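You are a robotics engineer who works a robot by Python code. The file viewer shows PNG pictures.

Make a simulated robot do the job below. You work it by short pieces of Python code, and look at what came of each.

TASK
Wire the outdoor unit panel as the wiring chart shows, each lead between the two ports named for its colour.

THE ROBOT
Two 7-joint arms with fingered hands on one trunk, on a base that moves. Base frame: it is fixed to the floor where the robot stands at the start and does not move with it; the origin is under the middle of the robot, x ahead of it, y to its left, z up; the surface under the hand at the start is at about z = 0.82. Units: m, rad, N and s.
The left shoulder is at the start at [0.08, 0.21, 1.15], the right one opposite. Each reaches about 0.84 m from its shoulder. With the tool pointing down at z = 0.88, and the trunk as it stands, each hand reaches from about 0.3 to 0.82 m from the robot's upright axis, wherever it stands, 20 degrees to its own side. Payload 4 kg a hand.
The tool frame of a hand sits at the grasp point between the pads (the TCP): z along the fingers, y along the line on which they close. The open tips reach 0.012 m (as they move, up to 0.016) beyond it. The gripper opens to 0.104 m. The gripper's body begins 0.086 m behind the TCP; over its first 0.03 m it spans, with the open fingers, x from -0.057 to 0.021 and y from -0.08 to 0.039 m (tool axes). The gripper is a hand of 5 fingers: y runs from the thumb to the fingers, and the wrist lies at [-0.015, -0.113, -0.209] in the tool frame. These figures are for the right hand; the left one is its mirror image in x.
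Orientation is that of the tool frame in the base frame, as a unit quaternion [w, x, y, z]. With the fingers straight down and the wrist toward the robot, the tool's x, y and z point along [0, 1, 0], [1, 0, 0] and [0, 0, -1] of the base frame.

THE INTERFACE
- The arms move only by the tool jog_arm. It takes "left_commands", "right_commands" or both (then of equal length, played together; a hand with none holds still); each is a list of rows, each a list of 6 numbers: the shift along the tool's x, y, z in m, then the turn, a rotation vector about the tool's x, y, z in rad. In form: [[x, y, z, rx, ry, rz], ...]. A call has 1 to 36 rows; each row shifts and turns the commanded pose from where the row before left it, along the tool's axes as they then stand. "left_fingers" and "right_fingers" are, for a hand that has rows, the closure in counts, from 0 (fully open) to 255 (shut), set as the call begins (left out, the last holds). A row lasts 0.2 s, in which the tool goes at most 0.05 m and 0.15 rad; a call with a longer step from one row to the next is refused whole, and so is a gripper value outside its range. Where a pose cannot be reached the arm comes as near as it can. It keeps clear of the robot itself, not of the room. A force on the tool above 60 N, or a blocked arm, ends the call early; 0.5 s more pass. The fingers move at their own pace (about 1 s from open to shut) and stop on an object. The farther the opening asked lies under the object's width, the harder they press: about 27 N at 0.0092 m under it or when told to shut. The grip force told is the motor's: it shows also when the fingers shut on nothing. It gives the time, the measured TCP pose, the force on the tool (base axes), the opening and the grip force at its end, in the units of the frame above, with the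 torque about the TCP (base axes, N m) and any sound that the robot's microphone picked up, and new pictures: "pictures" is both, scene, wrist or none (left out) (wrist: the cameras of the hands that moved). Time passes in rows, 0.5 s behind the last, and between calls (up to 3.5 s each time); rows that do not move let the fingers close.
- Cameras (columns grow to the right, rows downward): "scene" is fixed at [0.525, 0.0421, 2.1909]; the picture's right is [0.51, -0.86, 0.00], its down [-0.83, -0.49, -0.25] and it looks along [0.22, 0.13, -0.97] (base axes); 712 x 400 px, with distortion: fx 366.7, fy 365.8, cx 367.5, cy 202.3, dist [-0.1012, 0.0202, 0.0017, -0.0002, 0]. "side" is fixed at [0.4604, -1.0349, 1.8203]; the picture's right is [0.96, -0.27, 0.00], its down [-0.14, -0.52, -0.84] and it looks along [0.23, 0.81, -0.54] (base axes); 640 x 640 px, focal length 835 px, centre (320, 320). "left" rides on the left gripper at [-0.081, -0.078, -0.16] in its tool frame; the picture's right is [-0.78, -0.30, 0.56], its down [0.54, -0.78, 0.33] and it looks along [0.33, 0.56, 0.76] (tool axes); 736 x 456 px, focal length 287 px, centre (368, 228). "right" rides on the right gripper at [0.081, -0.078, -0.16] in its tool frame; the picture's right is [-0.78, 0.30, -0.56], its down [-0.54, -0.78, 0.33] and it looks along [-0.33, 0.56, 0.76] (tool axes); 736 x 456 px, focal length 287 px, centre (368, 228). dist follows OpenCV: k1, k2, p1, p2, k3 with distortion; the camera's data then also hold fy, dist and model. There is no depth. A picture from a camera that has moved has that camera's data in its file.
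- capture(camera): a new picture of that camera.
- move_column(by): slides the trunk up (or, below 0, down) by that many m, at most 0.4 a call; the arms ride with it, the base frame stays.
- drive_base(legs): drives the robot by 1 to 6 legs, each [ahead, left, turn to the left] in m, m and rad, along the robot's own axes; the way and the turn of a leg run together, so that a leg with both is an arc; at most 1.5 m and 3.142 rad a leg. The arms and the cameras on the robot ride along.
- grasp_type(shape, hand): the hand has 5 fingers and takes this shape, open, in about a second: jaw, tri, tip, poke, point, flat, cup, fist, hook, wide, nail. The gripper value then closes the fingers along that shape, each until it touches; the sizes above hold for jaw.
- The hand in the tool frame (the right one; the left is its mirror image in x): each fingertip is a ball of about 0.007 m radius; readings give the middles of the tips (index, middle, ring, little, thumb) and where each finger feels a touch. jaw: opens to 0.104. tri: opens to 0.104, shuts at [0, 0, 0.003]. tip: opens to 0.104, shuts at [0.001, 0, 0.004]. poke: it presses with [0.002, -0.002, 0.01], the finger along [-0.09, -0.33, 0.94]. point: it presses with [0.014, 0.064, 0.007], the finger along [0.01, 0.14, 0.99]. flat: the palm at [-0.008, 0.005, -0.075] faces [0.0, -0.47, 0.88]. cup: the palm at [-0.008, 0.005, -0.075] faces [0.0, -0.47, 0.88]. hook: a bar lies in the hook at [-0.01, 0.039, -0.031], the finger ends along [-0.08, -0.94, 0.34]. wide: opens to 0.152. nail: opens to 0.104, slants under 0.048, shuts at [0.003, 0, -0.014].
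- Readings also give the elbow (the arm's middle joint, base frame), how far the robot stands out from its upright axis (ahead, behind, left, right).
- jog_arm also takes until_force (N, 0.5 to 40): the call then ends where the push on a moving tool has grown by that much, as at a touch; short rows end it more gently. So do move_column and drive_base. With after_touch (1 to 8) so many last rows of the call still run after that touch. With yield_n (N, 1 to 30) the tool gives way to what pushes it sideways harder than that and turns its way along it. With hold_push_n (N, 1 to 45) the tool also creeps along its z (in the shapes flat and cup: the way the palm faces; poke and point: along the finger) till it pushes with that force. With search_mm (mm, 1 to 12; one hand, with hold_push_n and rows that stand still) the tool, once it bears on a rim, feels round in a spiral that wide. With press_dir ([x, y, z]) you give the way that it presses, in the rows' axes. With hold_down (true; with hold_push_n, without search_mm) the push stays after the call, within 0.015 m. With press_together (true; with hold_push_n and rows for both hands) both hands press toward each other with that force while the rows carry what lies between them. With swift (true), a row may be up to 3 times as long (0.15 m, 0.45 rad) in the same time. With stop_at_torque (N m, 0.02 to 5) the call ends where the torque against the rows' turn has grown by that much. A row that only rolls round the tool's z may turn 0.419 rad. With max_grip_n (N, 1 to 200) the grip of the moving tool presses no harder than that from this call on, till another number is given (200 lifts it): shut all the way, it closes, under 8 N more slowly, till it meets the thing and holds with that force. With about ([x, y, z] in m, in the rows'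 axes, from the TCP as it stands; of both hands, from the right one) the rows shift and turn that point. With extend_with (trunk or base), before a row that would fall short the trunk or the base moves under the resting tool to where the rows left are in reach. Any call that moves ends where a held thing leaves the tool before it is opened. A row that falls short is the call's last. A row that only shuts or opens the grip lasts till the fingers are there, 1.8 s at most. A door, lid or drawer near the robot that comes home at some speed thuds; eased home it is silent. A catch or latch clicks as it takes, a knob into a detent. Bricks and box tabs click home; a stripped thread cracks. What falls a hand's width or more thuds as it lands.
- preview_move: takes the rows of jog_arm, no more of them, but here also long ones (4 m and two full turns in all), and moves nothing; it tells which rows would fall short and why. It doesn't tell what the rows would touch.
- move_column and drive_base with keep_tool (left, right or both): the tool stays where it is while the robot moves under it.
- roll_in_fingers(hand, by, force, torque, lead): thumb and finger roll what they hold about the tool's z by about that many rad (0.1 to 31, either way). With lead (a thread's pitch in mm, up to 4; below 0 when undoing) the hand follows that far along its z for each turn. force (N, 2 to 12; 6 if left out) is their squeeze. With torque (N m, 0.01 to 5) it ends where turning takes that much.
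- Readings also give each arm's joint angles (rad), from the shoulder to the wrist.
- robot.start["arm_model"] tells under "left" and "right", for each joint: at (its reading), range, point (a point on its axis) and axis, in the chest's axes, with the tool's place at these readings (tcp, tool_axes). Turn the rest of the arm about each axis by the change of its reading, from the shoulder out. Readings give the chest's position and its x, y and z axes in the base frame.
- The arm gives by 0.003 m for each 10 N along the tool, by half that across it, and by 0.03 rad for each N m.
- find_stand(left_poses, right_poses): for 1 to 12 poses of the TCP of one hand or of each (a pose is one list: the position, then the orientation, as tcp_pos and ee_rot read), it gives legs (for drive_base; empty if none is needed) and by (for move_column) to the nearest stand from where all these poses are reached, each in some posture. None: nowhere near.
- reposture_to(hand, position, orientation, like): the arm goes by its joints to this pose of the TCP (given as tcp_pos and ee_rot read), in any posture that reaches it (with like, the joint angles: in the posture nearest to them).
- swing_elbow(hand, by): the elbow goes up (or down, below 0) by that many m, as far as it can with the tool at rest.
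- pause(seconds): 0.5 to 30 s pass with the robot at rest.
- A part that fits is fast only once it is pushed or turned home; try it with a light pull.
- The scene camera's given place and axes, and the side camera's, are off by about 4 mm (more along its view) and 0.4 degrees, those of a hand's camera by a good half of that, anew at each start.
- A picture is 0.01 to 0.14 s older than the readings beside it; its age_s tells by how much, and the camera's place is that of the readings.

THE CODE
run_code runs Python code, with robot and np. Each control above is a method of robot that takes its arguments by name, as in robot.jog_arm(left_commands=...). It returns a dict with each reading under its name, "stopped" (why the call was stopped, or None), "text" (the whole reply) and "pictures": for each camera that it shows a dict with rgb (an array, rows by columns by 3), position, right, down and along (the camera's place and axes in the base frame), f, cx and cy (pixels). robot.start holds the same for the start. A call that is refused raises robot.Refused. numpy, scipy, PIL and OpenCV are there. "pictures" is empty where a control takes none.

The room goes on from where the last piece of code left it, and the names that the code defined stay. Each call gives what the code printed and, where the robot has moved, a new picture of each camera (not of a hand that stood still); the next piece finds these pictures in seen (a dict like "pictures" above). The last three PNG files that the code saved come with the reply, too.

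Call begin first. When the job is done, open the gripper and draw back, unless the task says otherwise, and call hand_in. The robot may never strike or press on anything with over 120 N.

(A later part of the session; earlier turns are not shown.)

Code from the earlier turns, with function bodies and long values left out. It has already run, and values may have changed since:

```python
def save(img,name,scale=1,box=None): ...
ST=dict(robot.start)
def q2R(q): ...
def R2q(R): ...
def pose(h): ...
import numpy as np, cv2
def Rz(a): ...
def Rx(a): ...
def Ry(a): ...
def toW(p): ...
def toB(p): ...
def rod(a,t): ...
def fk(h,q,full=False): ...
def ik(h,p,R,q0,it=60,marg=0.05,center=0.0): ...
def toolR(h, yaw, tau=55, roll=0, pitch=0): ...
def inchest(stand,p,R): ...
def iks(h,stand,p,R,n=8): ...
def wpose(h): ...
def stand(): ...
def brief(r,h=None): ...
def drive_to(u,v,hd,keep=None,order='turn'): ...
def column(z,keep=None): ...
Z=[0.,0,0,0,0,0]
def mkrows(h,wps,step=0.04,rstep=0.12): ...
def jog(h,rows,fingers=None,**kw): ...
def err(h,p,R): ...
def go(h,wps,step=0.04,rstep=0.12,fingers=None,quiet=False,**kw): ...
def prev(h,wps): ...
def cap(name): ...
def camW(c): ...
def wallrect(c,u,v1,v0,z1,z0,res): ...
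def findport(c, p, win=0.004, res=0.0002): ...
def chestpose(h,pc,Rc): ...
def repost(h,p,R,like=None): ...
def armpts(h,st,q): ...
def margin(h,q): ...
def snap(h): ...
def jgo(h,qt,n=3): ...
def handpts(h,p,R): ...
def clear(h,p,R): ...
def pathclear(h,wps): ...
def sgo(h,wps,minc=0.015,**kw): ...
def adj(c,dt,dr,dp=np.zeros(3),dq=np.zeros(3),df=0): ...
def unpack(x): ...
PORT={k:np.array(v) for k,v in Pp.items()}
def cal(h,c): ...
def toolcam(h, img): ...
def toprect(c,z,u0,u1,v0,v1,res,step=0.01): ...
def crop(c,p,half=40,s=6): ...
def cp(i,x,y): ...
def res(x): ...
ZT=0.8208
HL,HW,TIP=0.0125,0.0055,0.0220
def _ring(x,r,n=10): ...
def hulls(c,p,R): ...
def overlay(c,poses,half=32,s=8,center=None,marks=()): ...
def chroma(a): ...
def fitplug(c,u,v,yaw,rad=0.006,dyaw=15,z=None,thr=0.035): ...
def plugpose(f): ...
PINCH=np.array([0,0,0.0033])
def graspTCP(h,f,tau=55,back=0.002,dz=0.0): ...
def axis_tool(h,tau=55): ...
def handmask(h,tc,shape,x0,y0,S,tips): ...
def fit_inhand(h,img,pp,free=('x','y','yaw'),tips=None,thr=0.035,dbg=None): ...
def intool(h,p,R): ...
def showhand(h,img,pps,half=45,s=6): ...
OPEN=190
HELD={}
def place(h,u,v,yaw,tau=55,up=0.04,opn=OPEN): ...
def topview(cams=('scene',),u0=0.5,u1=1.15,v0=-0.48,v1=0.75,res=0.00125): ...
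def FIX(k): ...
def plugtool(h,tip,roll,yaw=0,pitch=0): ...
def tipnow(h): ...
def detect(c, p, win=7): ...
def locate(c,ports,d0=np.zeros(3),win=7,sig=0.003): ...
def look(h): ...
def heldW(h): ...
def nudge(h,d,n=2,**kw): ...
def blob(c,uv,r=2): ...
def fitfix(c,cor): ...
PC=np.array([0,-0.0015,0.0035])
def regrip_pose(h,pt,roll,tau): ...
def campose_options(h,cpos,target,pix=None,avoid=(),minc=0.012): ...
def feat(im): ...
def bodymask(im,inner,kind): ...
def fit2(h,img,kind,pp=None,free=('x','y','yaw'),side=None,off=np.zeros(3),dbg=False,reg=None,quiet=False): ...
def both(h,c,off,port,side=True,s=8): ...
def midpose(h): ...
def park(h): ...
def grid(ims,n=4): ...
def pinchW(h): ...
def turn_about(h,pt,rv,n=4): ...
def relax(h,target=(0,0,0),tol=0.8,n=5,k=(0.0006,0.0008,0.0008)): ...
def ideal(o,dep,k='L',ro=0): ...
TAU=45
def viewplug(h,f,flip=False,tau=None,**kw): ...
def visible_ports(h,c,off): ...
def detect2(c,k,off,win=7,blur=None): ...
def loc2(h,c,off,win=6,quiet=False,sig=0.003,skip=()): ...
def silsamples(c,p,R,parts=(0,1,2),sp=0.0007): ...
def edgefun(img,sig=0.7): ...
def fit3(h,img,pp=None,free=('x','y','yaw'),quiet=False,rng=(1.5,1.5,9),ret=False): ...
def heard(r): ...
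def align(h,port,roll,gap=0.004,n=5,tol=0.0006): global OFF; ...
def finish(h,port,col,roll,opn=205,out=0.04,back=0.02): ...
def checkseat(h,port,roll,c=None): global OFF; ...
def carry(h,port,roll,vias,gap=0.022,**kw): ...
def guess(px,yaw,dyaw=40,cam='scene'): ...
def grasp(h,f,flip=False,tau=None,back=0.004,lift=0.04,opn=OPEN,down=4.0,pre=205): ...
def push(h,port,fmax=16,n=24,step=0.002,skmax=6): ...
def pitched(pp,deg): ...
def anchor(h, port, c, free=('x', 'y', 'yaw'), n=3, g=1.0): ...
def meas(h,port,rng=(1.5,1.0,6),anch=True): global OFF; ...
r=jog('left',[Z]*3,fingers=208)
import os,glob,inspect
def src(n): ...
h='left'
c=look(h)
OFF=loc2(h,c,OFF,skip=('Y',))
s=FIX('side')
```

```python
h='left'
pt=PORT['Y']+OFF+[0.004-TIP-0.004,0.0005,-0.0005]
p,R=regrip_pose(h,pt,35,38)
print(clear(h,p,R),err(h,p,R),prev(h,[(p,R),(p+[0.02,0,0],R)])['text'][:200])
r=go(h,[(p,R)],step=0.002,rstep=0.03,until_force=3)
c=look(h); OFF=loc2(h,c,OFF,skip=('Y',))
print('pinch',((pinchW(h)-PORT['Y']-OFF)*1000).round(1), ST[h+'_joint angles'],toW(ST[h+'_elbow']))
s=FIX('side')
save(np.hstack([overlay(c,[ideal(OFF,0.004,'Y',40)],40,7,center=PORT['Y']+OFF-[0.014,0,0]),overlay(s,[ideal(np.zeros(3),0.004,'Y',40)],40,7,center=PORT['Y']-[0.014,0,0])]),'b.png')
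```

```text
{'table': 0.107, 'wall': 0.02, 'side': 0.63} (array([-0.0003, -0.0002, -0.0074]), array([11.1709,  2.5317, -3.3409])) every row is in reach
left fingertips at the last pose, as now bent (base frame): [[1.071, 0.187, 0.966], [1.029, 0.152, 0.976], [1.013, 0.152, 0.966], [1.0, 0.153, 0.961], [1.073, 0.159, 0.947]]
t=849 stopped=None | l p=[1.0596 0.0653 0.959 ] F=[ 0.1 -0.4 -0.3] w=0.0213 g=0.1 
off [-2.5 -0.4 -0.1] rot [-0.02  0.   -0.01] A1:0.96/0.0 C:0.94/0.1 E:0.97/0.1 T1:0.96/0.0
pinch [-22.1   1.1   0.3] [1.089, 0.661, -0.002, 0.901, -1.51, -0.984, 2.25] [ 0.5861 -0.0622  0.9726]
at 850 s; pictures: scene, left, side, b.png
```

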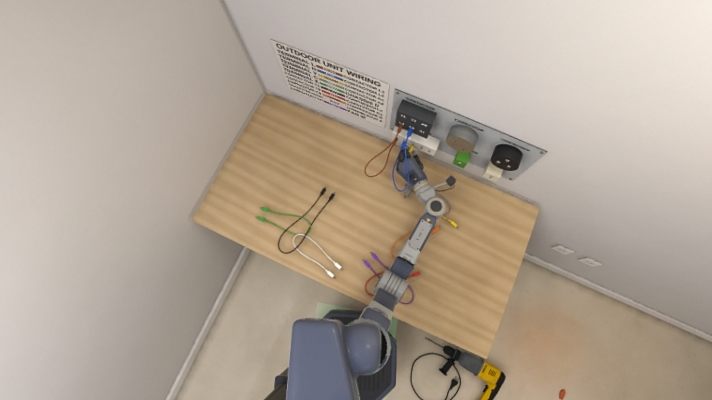

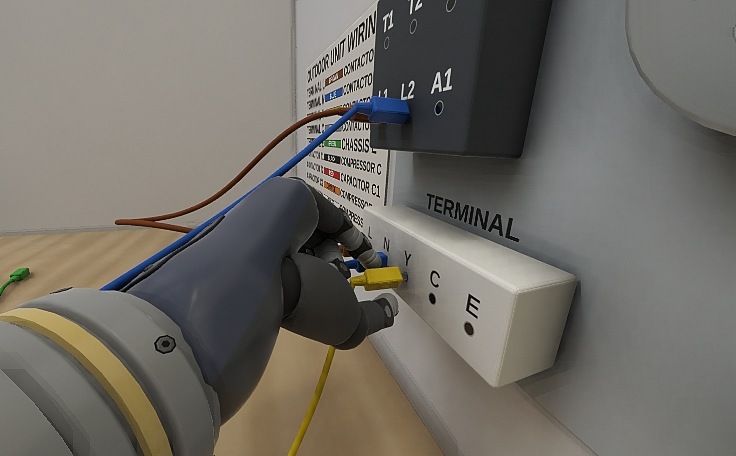

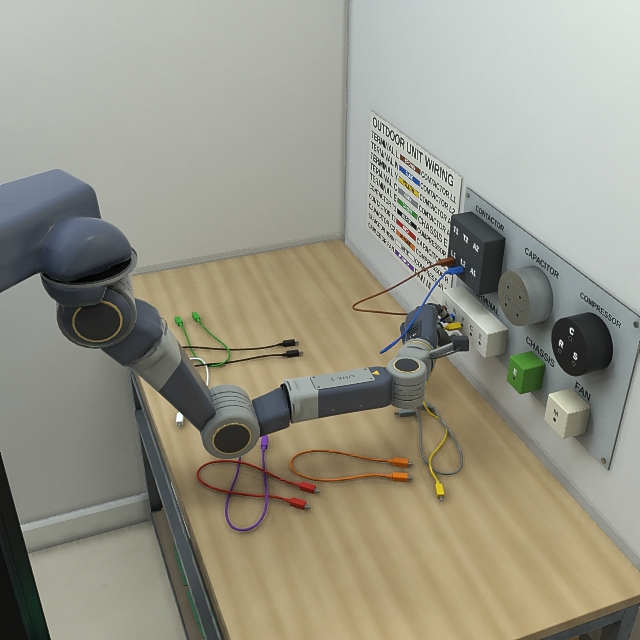

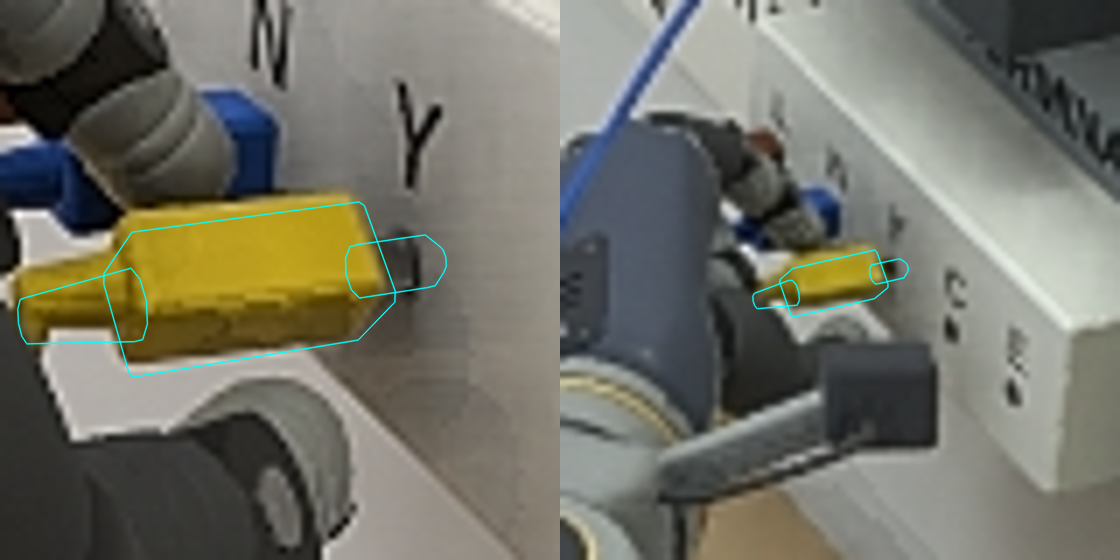

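```python
h='left'
nudge(h,[0,0.0005,0.0004])
r=jog(h,[Z]*6,fingers=255,max_grip_n=6); brief(r,h)
r=jog(h,[Z]*4,fingers=255,max_grip_n=200); brief(r,h)
c=look(h); OFF=loc2(h,c,OFF,skip=('Y',))
HELD[h]=fit3(h,c['rgb'],intool(h,*ideal(OFF,0.004,'Y',35)))
c,F,t,A,R=meas(h,'Y'); print(t*1000,A*1000,F,R[:,0],ST[h+'_fingertips'],'pinch',((pinchW(h)-PORT['Y']-OFF)*1000).round(1))
save(both(h,c,OFF,'Y'),'b.png')
```

```text
t=853 stopped=None | l p=[1.0595 0.0654 0.9589] F=[-0.2  0.4  0. ] w=0.0098 g=5.7 left_touch: [[-0.0014, 0.0058, 0.0039], -, -, -, [-0.0012, -0.0061, 0.0024]]
t=854 stopped=None | l p=[1.0597 0.0654 0.9591] F=[0.1 0.6 0.1] w=0.0076 g=27.4 left_touch: [[-0.0007, 0.0068, 0.0032], -, -, -, [-0.0006, -0.0058, 0.0022]]
off [-2.5 -0.4 -0. ] rot [-0.03 -0.01  0.01] A1:0.96/0.0 C:0.93/0.1 E:0.97/0.1 T1:0.96/0.0
fit3 {'x': -1.9, 'y': 0.8, 'yaw': -2.1} score 1.15 n=52
[1.8686 0.2007 0.0893] [-22.4548   0.7641   0.4838] [0.4209 0.2896 0.64  ] [ 0.9996 -0.0232 -0.0162] [[0.0002, 0.0099, 0.0041], [0.0078, -0.0021, -0.0585], [0.0248, -0.0035, -0.0647], [0.037, -0.0055, -0.071], [-0.0002, -0.0105, 0.0021]] pinch [-22.5   0.8   0.2]
at 855 s; pictures: scene, left, side, b.png
```

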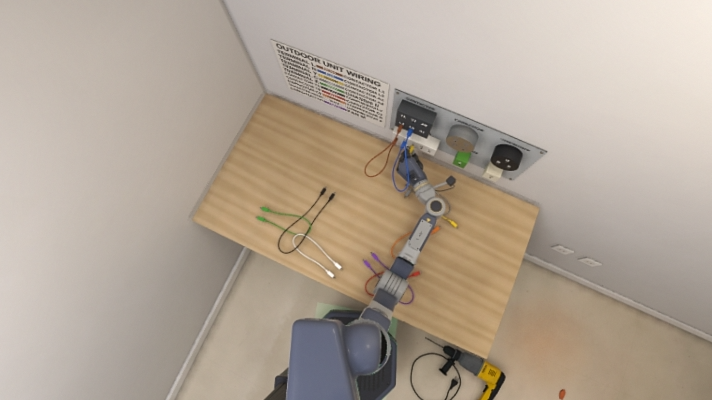

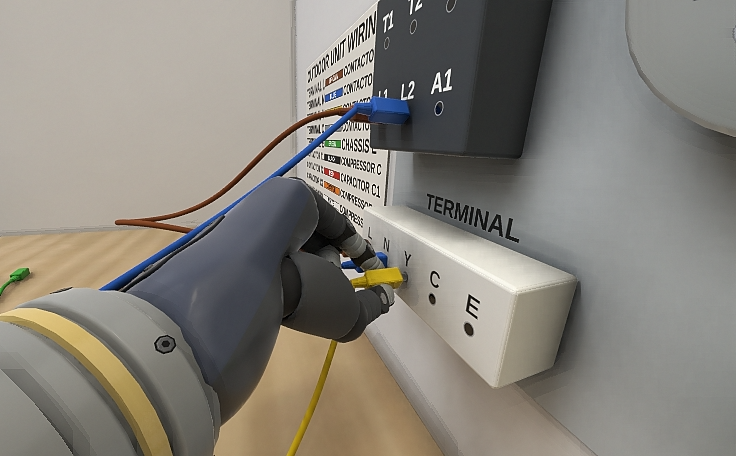

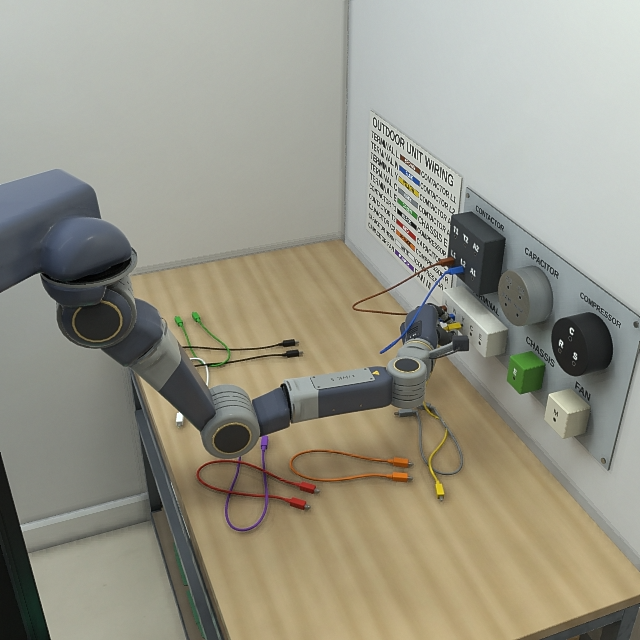

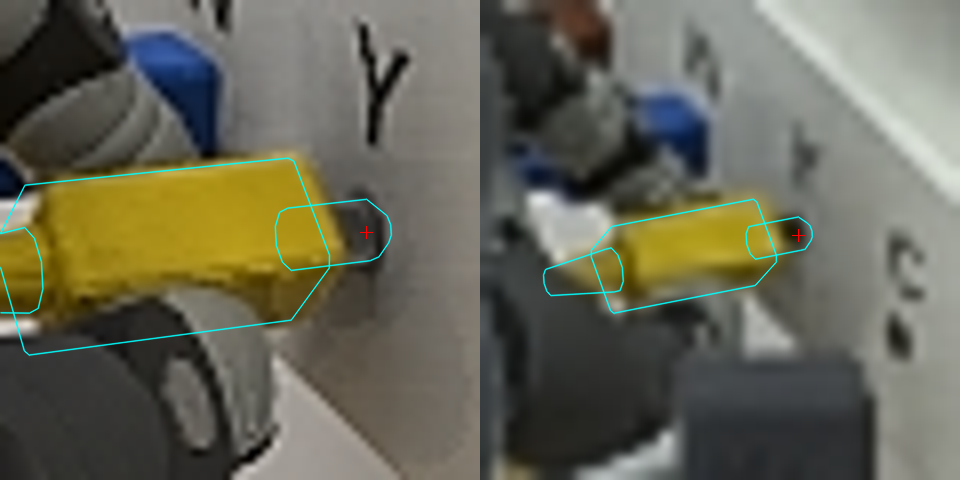

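```python
lib='''
def skew(h): return np.array(ST[h+'_fingertips'][4])-np.array(ST[h+'_fingertips'][0])
def push2(h,port,fmax=19,n=14,step=0.002,skmax=5,tgt=(0,0)):
    # push with the pinch kept on the port's axis (for a pinch known to be centred on the plug)
    global OFF
    ims=[]; sk0=skew(h); hd=[]; snapped=False
    for i in range(n):
        c=look(h); hd+=heard(ST); F=toW(ST[h+'_mean force']); OFF=loc2(h,c,OFF,quiet=True,skip=(port,),win=4)
        A=pinchW(h)-PORT[port]-OFF; d=skew(h)-sk0; sk=np.hypot(d[0],d[2])*1000
        print(' pinch',(A*1000).round(1),'F',F.round(1),'g%.0f'%ST[h+'_gripper_force'],'sk%.1f'%sk,hd or '')
        ims.append(crop(c,PORT[port]+OFF-[0.014,0,0],28,4)[0])
        if hd: snapped=True; break
        if F[0]<-fmax or sk>skmax or np.hypot(F[1],F[2])>2.5+0.2*abs(F[0]): print(' ABORT'); break
        r=nudge(h,np.r_[step,np.clip(-0.6*(A[1:]-tgt),-0.001,0.001)],2); hd=heard(r)
        if r['stopped']: print(r['stopped']); break
    return snapped,ims
'''
open('lib27.py','w').write(lib); exec(lib)
sn,ims=push2('left','Y')
save(grid(ims,5),'b.png')
```

```text
pinch [-22.5   0.8   0.2] F [0.6 0.5 0.9] g27 sk0.0 
 pinch [-21.9   1.1   0. ] F [-3.7  0.3  0.4] g27 sk0.0 
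 pinch [-21.4   1.1   0. ] F [-6.2  0.5  0.4] g28 sk0.0 
 pinch [-21.4   1.3   0.2] F [-8.4  1.5  0.7] g27 sk1.9 
 pinch [-19.5   0.7   0.9] F [-11.6   1.8   0.8] g27 sk0.2 
 pinch [-16.5   0.3   0.8] F [-8.9  1.8 -0. ] g27 sk0.2 ['heard: snap']
at 861 s; pictures: scene, left, side, b.png
```

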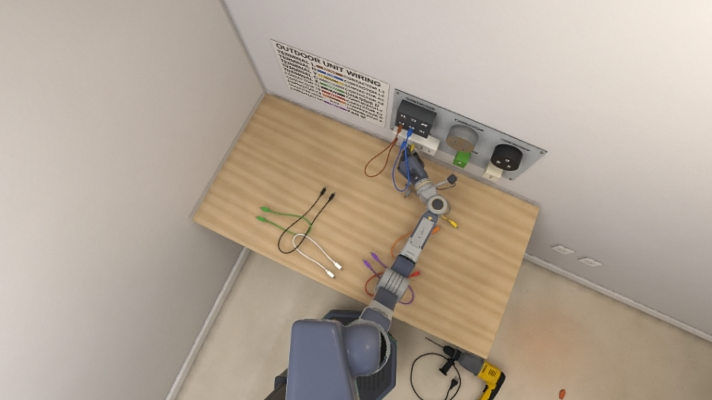

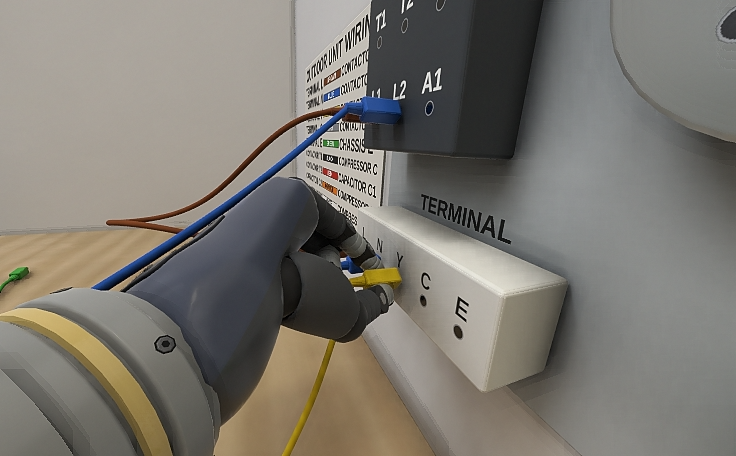

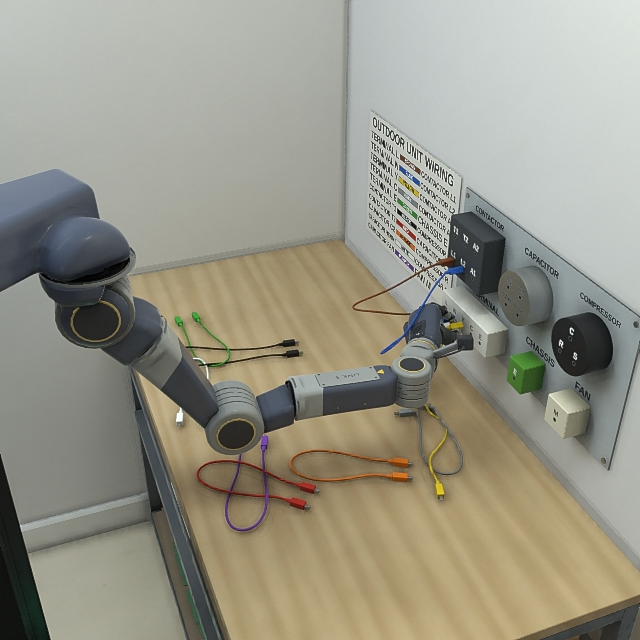

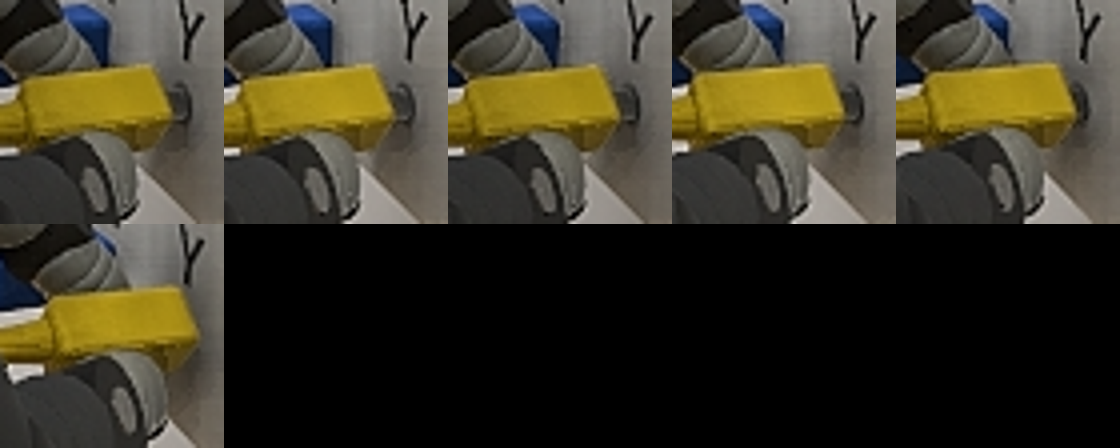

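```python
h='left'
im=finish(h,'Y','yellow',35,opn=210)
save(im,'b.png')
p,R=wpose(h)
sgo(h,[(p+[-0.01,-0.05,0.02],None),(np.array([0.98,-0.08,1.02]),toolR(h,-10,45,15))],step=0.015,rstep=0.08,until_force=8)
save(topview(('scene','side'),0.5,1.15,-0.48,0.3,0.001),'a.png')
```

```text
seat F [-10.2   2.2   1. ] []
 pull F [ 3.1 -0.5  0.1] moved 0.2
t=880 stopped=None | l p=[ 0.979  -0.08    1.0223] F=[ 0.9  0.1 -0.4] w=0.0163 g=0.0
at 880 s; pictures: scene, left, side, b.png, a.png
```

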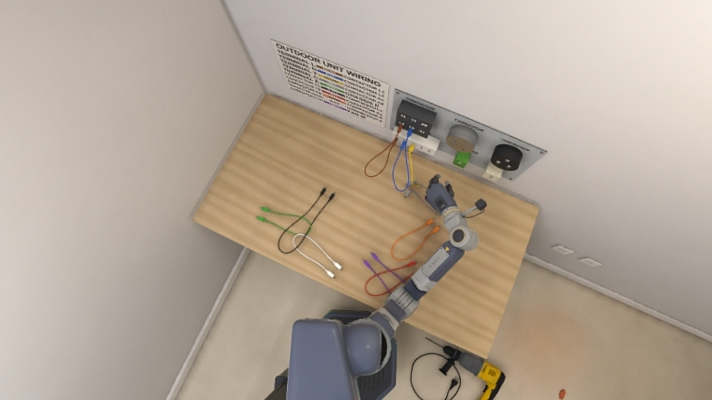

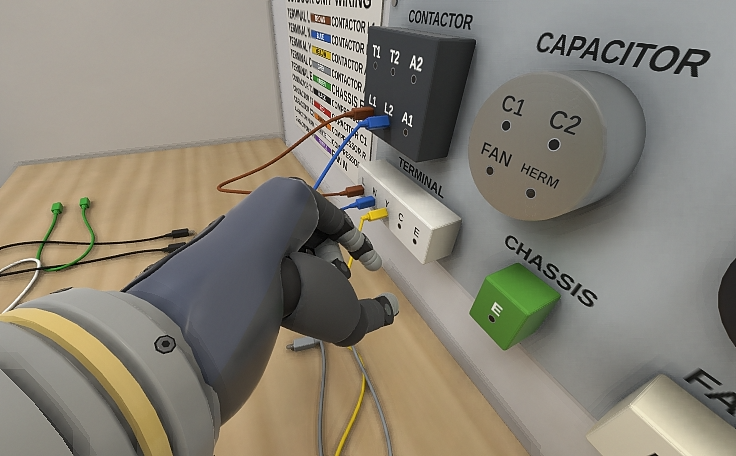

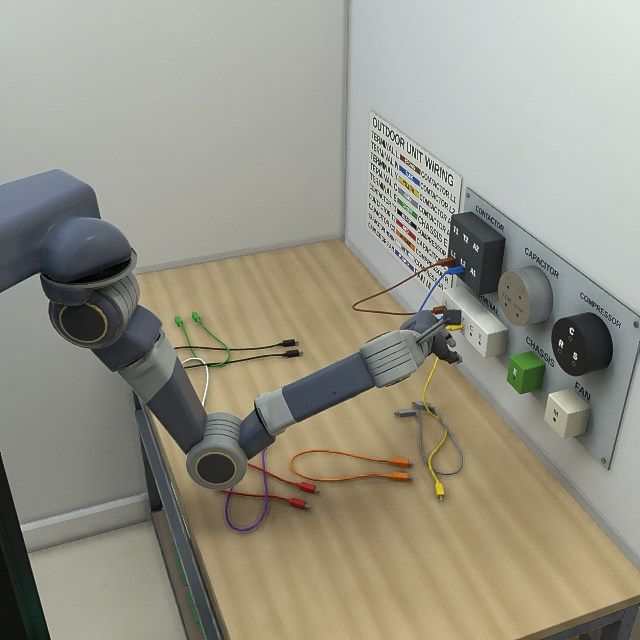

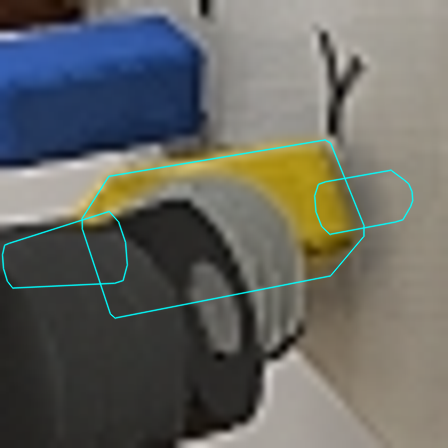

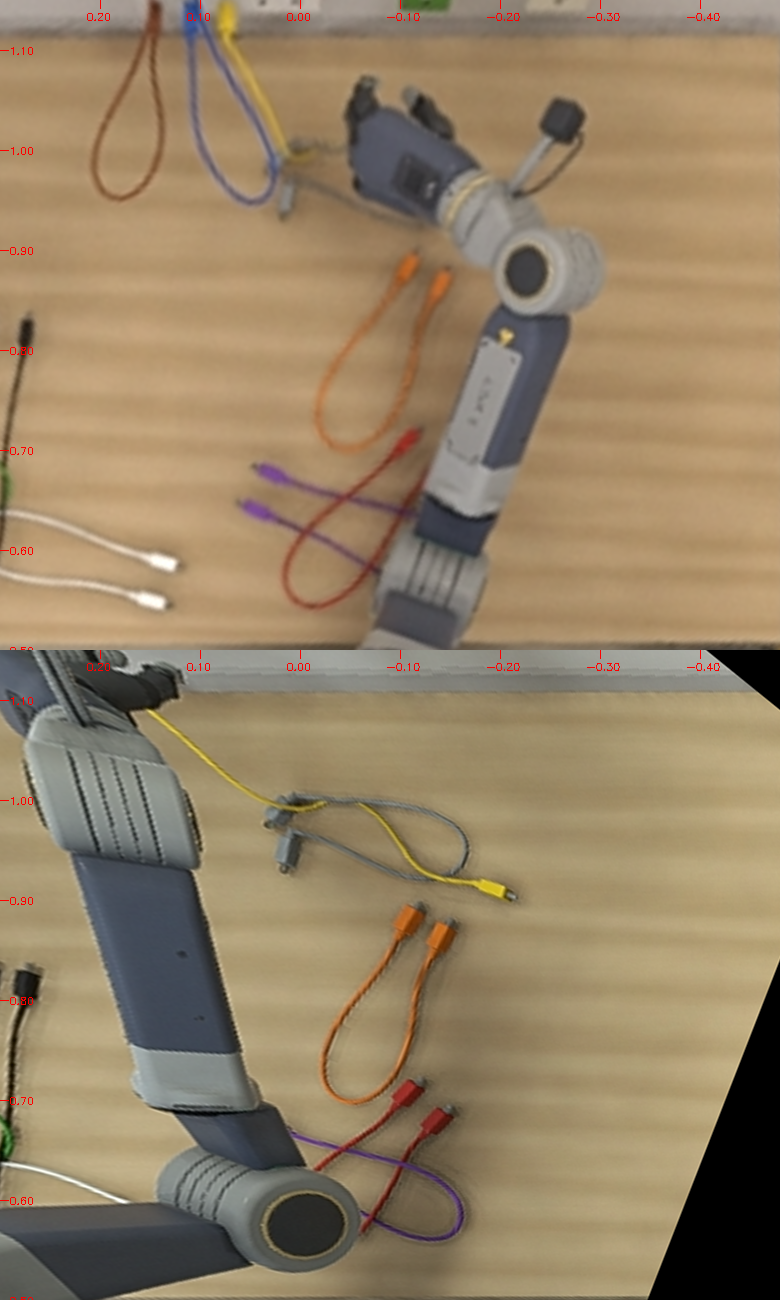

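```python
h='left'
f=fitplug(FIX('side'),0.912,-0.19,-110,dyaw=20); print(f)
p,R=graspTCP(h,f,45)
pv=p+[0,0,0.05]-Rz(np.radians(f[2]))@[0.045,0,0]
w=[(np.array([0.92,-0.14,1.02]),toolR(h,-45,45,5)),(np.array([0.92,-0.15,0.97]),toolR(h,-85,45,0)),(pv,R),(p,R)]
print(pathclear(h,w[:-1]),prev(h,w)['text'])
for st in [stand(),(0.195,-0.05,-68,1.27),(0.195,-0.05,-60,1.25),(0.195,-0.05,-80,1.25)]:
    print(np.round(st,2),[(np.round(margin(h,q).min(),2),armpts(h,st,q)[3].round(2)) for q in iks(h,st,p,R,4)])
```

```text
(np.float64(0.9121326843768068), np.float64(-0.1901057111775139), np.float64(-105.99816805869395))
{'table': 0.05, 'wall': 0.104, 'side': 0.617} every row is in reach
left fingertips at the last pose, as now bent (base frame): [[0.944, -0.1, 0.828], [0.933, -0.054, 0.857], [0.932, -0.037, 0.851], [0.933, -0.024, 0.848], [0.911, -0.093, 0.827]]
[  0.19  -0.05 -67.69   1.22] [(np.float64(0.71), array([ 0.56, -0.07,  0.96])), (np.float64(0.29), array([ 0.69, -0.16,  1.17])), (np.float64(0.05), array([0.68, 0.1 , 1.2 ])), (np.float64(0.05), array([0.68, 0.1 , 1.2 ]))]
[  0.2   -0.05 -68.     1.27] [(np.float64(0.8), array([ 0.56, -0.07,  1.01])), (np.float64(0.72), array([ 0.57, -0.11,  1.02])), (np.float64(0.3), array([ 0.55, -0.03,  1.  ])), (np.float64(0.38), array([0.57, 0.09, 1.05]))]
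[  0.2   -0.05 -60.     1.25] [(np.float64(0.86), array([ 0.55, -0.04,  0.98])), (np.float64(0.33), array([ 0.67, -0.14,  1.17])), (np.float64(0.77), array([ 0.56, -0.08,  1.  ])), (np.float64(0.86), array([ 0.55, -0.04,  0.98]))]
[  0.2   -0.05 -80.     1.25] [(np.float64(0.62), array([ 0.58, -0.13,  1.  ])), (np.float64(0.39), array([ 0.56, -0.1 ,  0.99])), (np.float64(0.6), array([ 0.59, -0.15,  1.01]))]
at 880 s; pictures: scene, side
```

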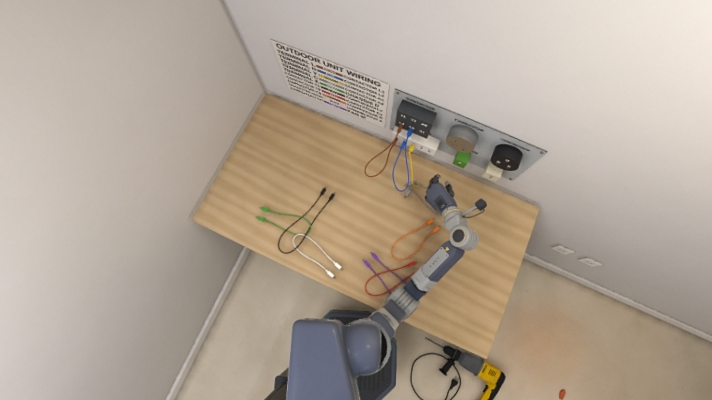

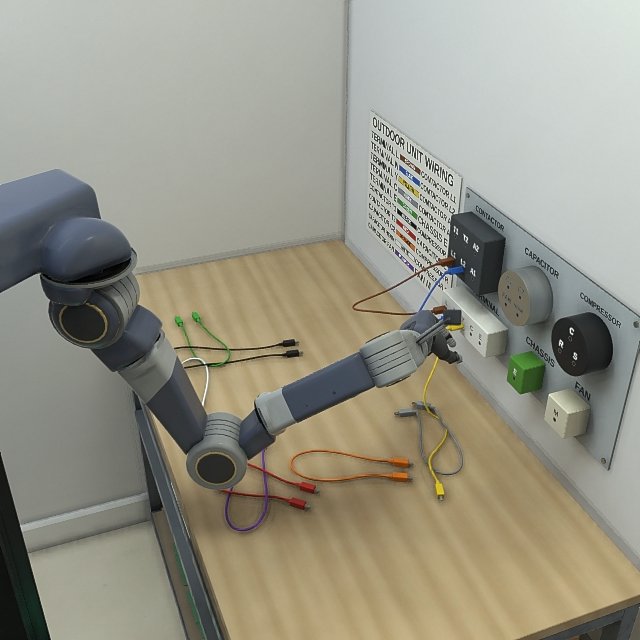

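```python
column(1.28)
sgo(h,w[:2],step=0.025,rstep=0.1,fingers=OPEN)
f,c=viewplug(h,f)
print(toW(ST['left_elbow']))
save(overlay(c,[plugpose(f)],40,7),'b.png')
```

```text
t=885 stopped=None | l p=[ 0.9195 -0.1518  0.9692] F=[0.7 0.  0.2] w=0.0238 g=0.1 
plug (0.9093, -0.1933, -108.7395)
[ 0.5713 -0.0387  1.0164]
at 887 s; pictures: scene, right, left, side, b.png
```

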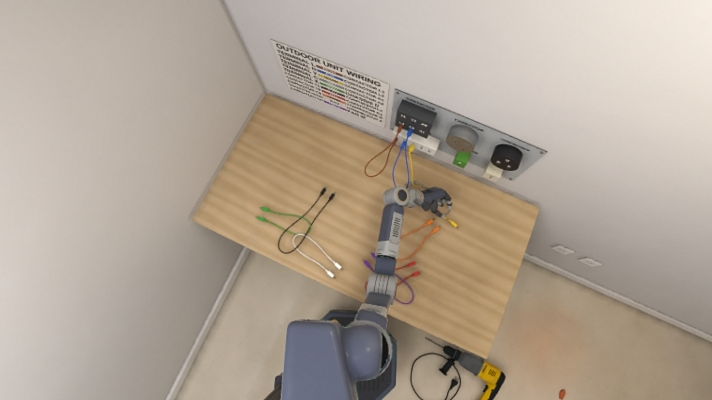

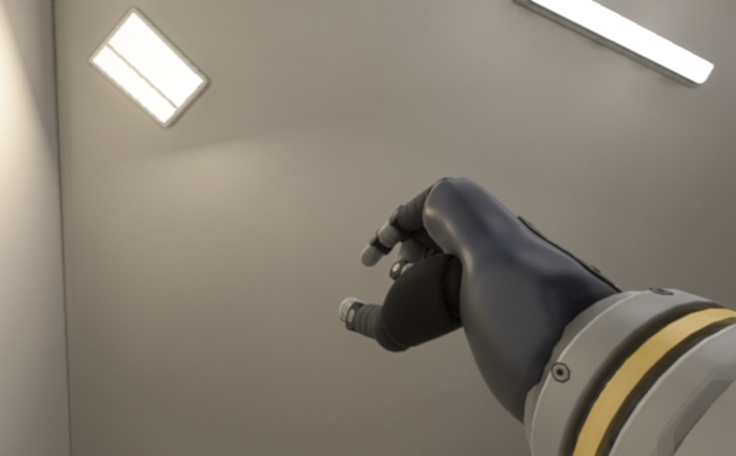

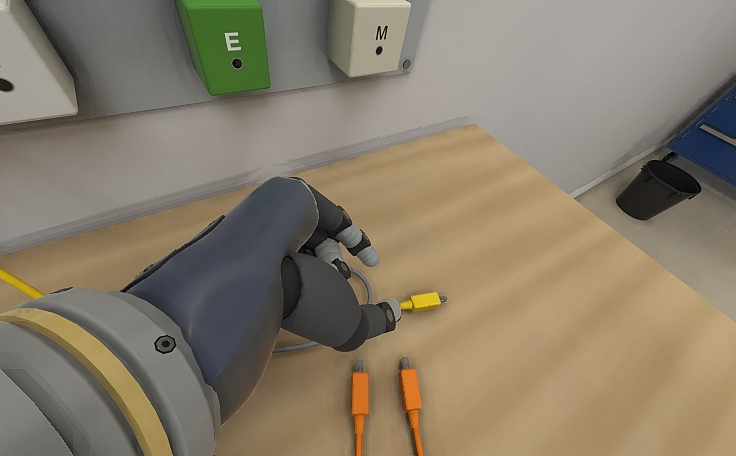

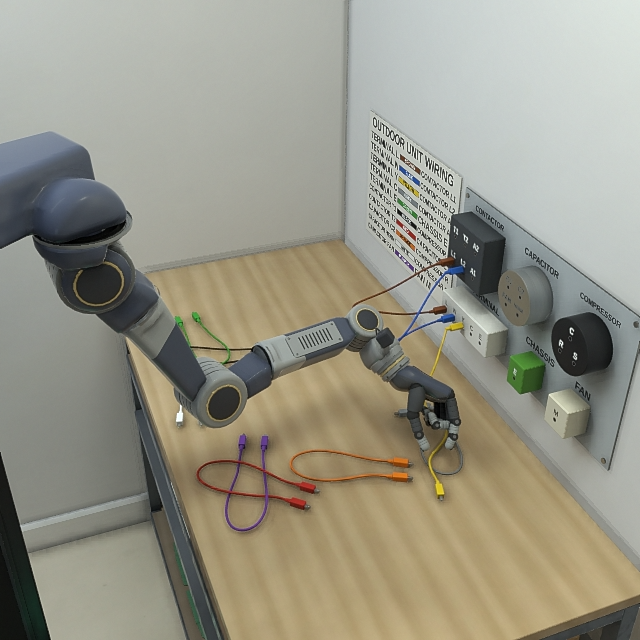

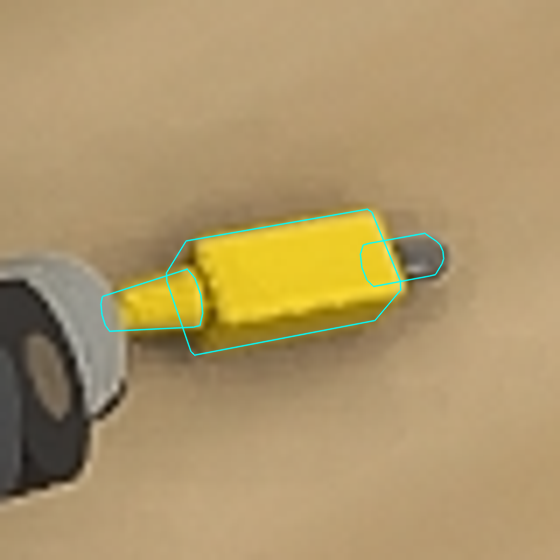

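```python
lib='''
def tipsW(h):
    p,R=wpose(h); return np.array(ST[h+'_fingertips'])@R.T+p
def pre_grasp(h,f,flip=False,tau=None,back=0.004,opn=OPEN,pre=208,roll=0):
    tau=tau or TAU
    g=(f[0],f[1],f[2]+(180 if flip else 0)); p,R=graspTCP(h,g,tau,back)
    if roll:
        R2=toolR(h,g[2],tau,roll); p=p+R@PINCH-R2@PINCH; R=R2
    p=p+R@[0,0.0008,0]
    sgo(h,[(p+[0,0,0.03],R)],minc=0.002,quiet=True,fingers=opn)
    go(h,[(p+[0,0,0.008],R)],step=0.008,quiet=True)
    r=jog(h,mkrows(h,[(p+[0,0,-0.004],R)],0.001),until_force=2.5,fingers=pre)
    dz=wpose(h)[0][2]-p[2]; print('touch dz %.4f'%dz,(err(h,p,R)[0]*1000).round(1),err(h,p,R)[1].round(1),r.get(h+'_touch'),'tips z',((tipsW(h)[:,2]-ZT)*1000).round(1),'F',toW(r[h+'_wrist_force']).round(1))
    if dz>0.0045: raise Exception('touched early')
'''
open('lib28.py','w').write(lib); exec(lib)
pre_grasp(h,f)
c=look(h); brief(ST,h)
f2=fitplug(c,*f,rad=0.003,dyaw=5); print(f2)
pp,Rp=plugpose(f); print('tips in plug frame',((tipsW(h)[[0,4]]-pp)@Rp*1000).round(1))
save(np.hstack([overlay(c,[plugpose(f)],35,7),overlay(FIX('side'),[plugpose(f)],35,7)]),'b.png')
```

```text
touch dz 0.0009 [-1.1  0.4 -0.9] [ 0.1 -0.1  0. ] [None, None, None, None, [0.0062, -0.0196, 0.0103]] tips z [ 7.8 37.1 31.4 29.2  8.3] F [-0.8 -0.7  0.6]
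t=892 stopped=None | l p=[ 0.9131 -0.1878  0.8315] F=[ 0.4 -0.4  0.5] w=0.0190 g=0.1 left_touch: [-, -, -, -, [0.0057, -0.0191, 0.0116]]
(np.float64(0.9086052339427811), np.float64(-0.19445549651147512), np.float64(-109.67618906767868))
tips in plug frame [[ -3.2  18.    2.3]
 [ -4.  -15.2   2.7]]
at 891 s; pictures: scene, left, side, b.png
```

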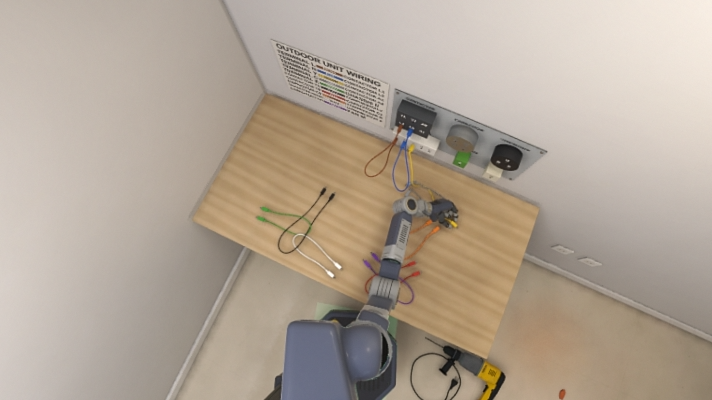

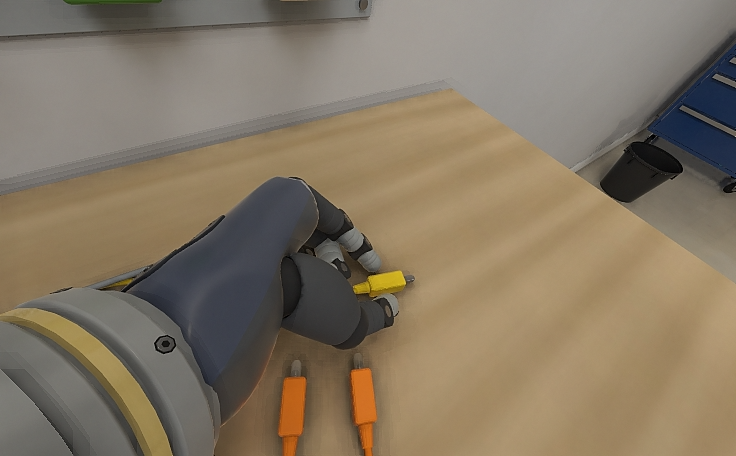

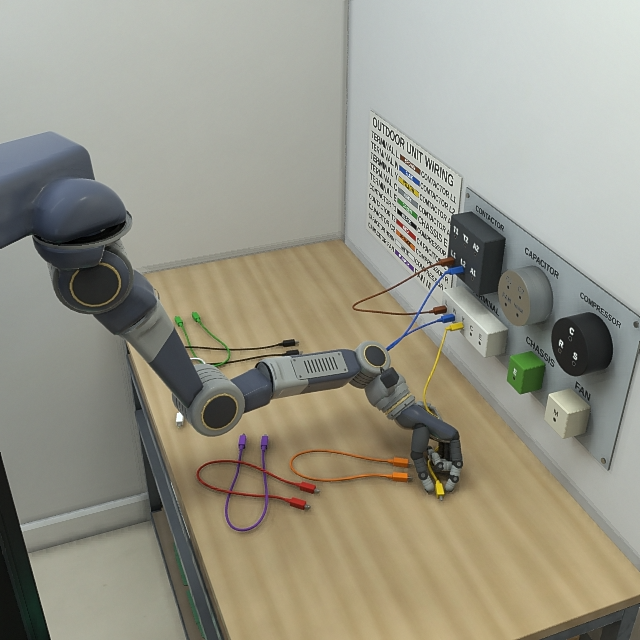

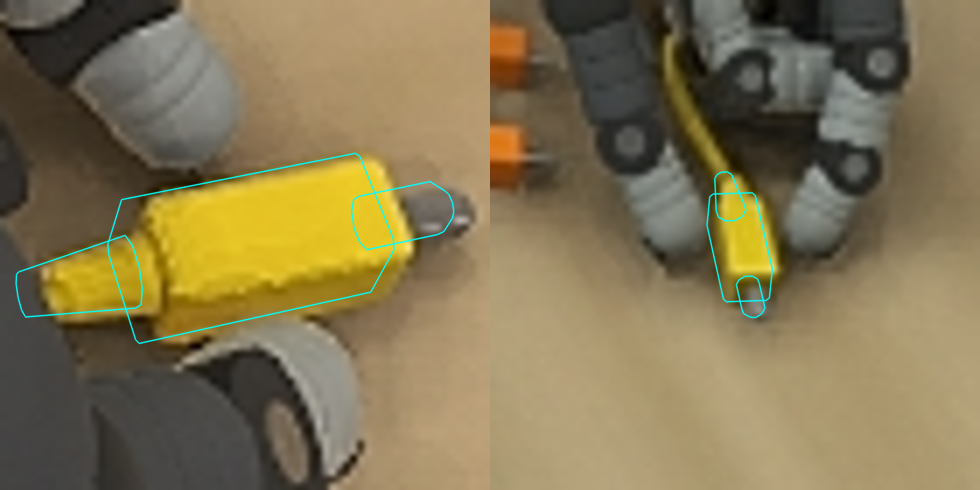

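```python
lib='''
def close_grasp(h,f,lift=0.04,flip=False):
    r=jog(h,[Z]*5,fingers=255,max_grip_n=200); brief(r,h)
    c2=look(h); pg,Rg=wpose(h)
    p0,R0=intool(h,*plugpose(f))
    pp=fit3(h,c2['rgb'],fit_inhand(h,c2['rgb'],(p0,R0)))
    print('tips z',((tipsW(h)[[0,4],2]-ZT)*1000).round(1))
    r=go(h,[(pg+[0,0,lift],None)],step=0.006)
    c3=look(h); pp2=fit3(h,c3['rgb'],pp); HELD[h]=pp2
    print('tips in plug frame mm',((np.array(ST[h+'_fingertips'])[[0,4]]-pp2[0])@pp2[1]*1000).round(1).tolist())
    return np.hstack([showhand(h,c2['rgb'],[pp],40,6),showhand(h,c3['rgb'],[pp,pp2],40,6)])
'''
open('lib28.py','a').write(lib); exec(lib)
f=tuple(float(x) for x in f2)
nudge(h,[0,0,0.002])
ax=Rz(np.radians(f[2]))@[1,0,0]; lf=Rz(np.radians(f[2]))@[0,1,0]
turn_about(h,pinchW(h),ax*np.radians(-6))
pp,Rp=plugpose(f); d=(pinchW(h)-pp)@Rp; print(d*1000)
nudge(h,Rp@[-0.004-d[0],-d[1],0],fingers=216)
p,R=wpose(h)
r=jog(h,mkrows(h,[(p+[0,0,-0.007],None)],0.001),until_force=3.0); brief(r,h)
print('tips in plug frame',((tipsW(h)[[0,4]]-pp)@Rp*1000).round(1))
save(close_grasp(h,f),'b.png')
```

```text
[-5.5304  0.0993  4.4181]
t=896 stopped=stopped in row 6 (left hand): the force on the tool changed by as much as was asked; the commanded pose now lies on the row's line, as far along as the tool got | l p=[ 0.9121 -0.1881  0.8315] F=[-0.5  0.4  1.7] w=0.0138 g=1.1 left_touch: [[0.0021, 0.0099, 0.0089], -, -, -, [-0.001, -0.0068, 0.0027]] ; stopped in row 6 (left hand): the force on the tool changed by as much as was asked; the commanded pose now lies on the row's line, as far along as the tool got
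tips in plug frame [[ -5.   12.8   2.7]
 [ -4.7 -13.5   4.7]]
t=898 stopped=None | l p=[ 0.9122 -0.1883  0.8311] F=[-0.2  0.1  0.3] w=0.0127 g=11.9 left_touch: [[-0.0027, 0.0059, 0.0029], -, -, -, [-0.0008, -0.0064, 0.0023]]
inhand fit {'x': 0.0, 'y': -0.2, 'yaw': -7.1}
fit3 {'x': 0.7, 'y': -0.5, 'yaw': 0.7} score 1.08 n=57
tips z [ 8.3 10. ]
t=900 stopped=None | l p=[ 0.9103 -0.1879  0.8714] F=[-0.  -0.1 -0.6] w=0.0127 g=12.3 left_touch: [[-0.0025, 0.0056, 0.0033], -, -, -, [-0.001, -0.006, 0.0016]]
fit3 {'x': -0.3, 'y': 0.1, 'yaw': -0.3} score 1.18 n=58
tips in plug frame mm [[-5.2, 11.2, 2.8], [-4.7, -9.3, 4.5]]
at 900 s; pictures: scene, left, side, b.png
```

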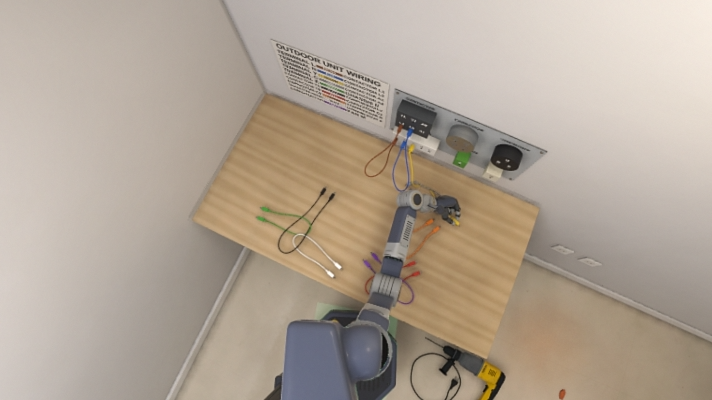

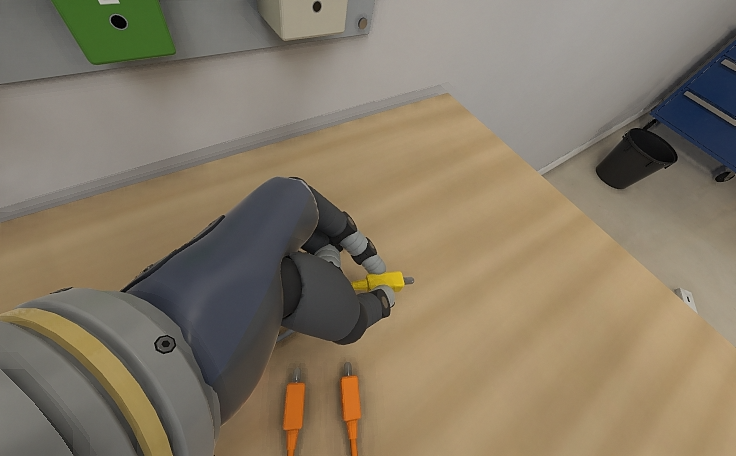

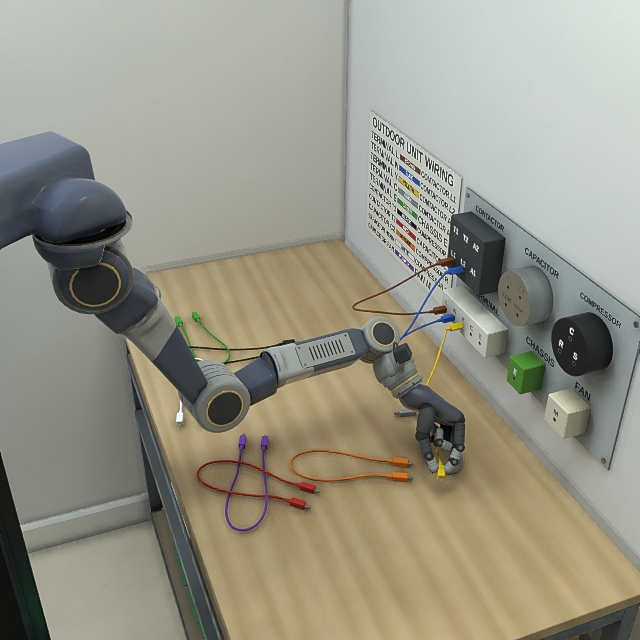

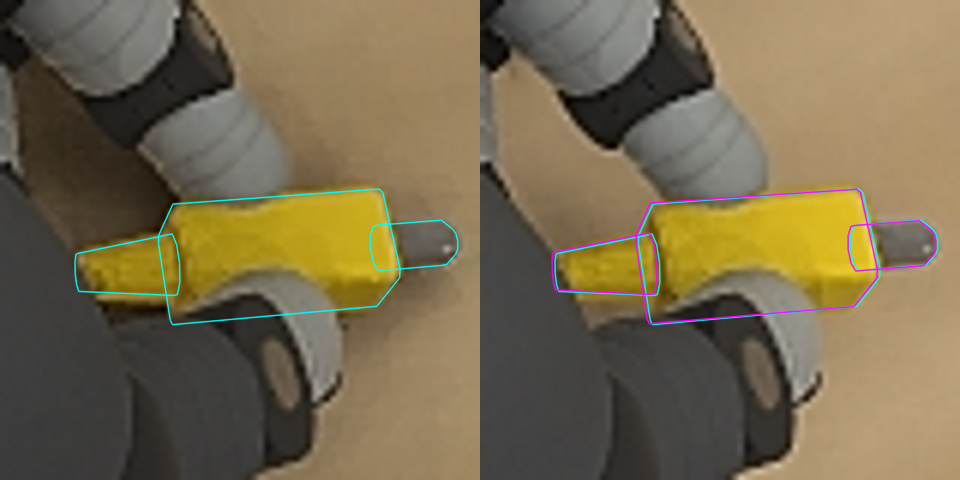

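```python
p,R=wpose(h)
go(h,[(p+[0,0,-0.034],None)],step=0.008,quiet=True)
r=jog(h,mkrows(h,[(p+[0,0,-0.043],None)],0.001),until_force=2.0)
jog(h,[Z]*3,fingers=208); 
pw,Rw=heldW(h); f=(pw[0],pw[1],np.degrees(np.arctan2(Rw[1,0],Rw[0,0]))); HELD.pop(h)
nudge(h,[0,0,0.003]); c=look(h); f=tuple(float(x) for x in fitplug(c,*f,rad=0.003,dyaw=6)); print(f)
p,R=graspTCP(h,f,45,0.004); p=p+R@[0,0.0008,0]
go(h,[(p+[0,0,0.004],R)],step=0.003,rstep=0.04,quiet=True)
pp,Rp=plugpose(f); d=(pinchW(h)-pp)@Rp; print(d*1000)
nudge(h,Rp@[-0.004-d[0],-d[1],0],fingers=214)
p,R=wpose(h)
r=jog(h,mkrows(h,[(p+[0,0,-0.008],None)],0.001),until_force=4.0); print(r['left_touch'])
print('tips in plug frame',((tipsW(h)[[0,4]]-pp)@Rp*1000).round(1))
save(close_grasp(h,f),'b.png')
```

```text
(0.9135891273079686, -0.189037880755473, -100.50197158781947)
[-1.7176  0.7734  2.6713]
[None, None, None, None, [0.005, -0.0185, 0.0116]]
tips in plug frame [[ -4.3  14.1   3.3]
 [ -5.9 -16.8   4.1]]
t=913 stopped=None | l p=[ 0.9148 -0.1814  0.8318] F=[-0.1  0.1  1. ] w=0.0037 g=12.7 left_touch: [[-0.0009, 0.0049, 0.0038], -, -, -, [0.0003, -0.0064, 0.0039]]
inhand fit {'x': -0.8, 'y': -1.6, 'yaw': -3.1}
fit3 {'x': -0.2, 'y': -0.4, 'yaw': 0.1} score 1.06 n=49
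tips z [8.  9.9]
t=916 stopped=None | l p=[ 0.9128 -0.1831  0.8694] F=[-0.1 -0.2  0.4] w=0.0037 g=12.3 left_touch: [[-0.0007, 0.0052, 0.0041], -, -, -, [0.0002, -0.0072, 0.0028]]
fit3 {'x': -0.4, 'y': -0.2, 'yaw': -1.9} score 1.15 n=50
tips in plug frame mm [[-2.1, 10.6, 2.5], [-3.6, -10.6, 3.1]]
at 916 s; pictures: scene, left, side, b.png
```

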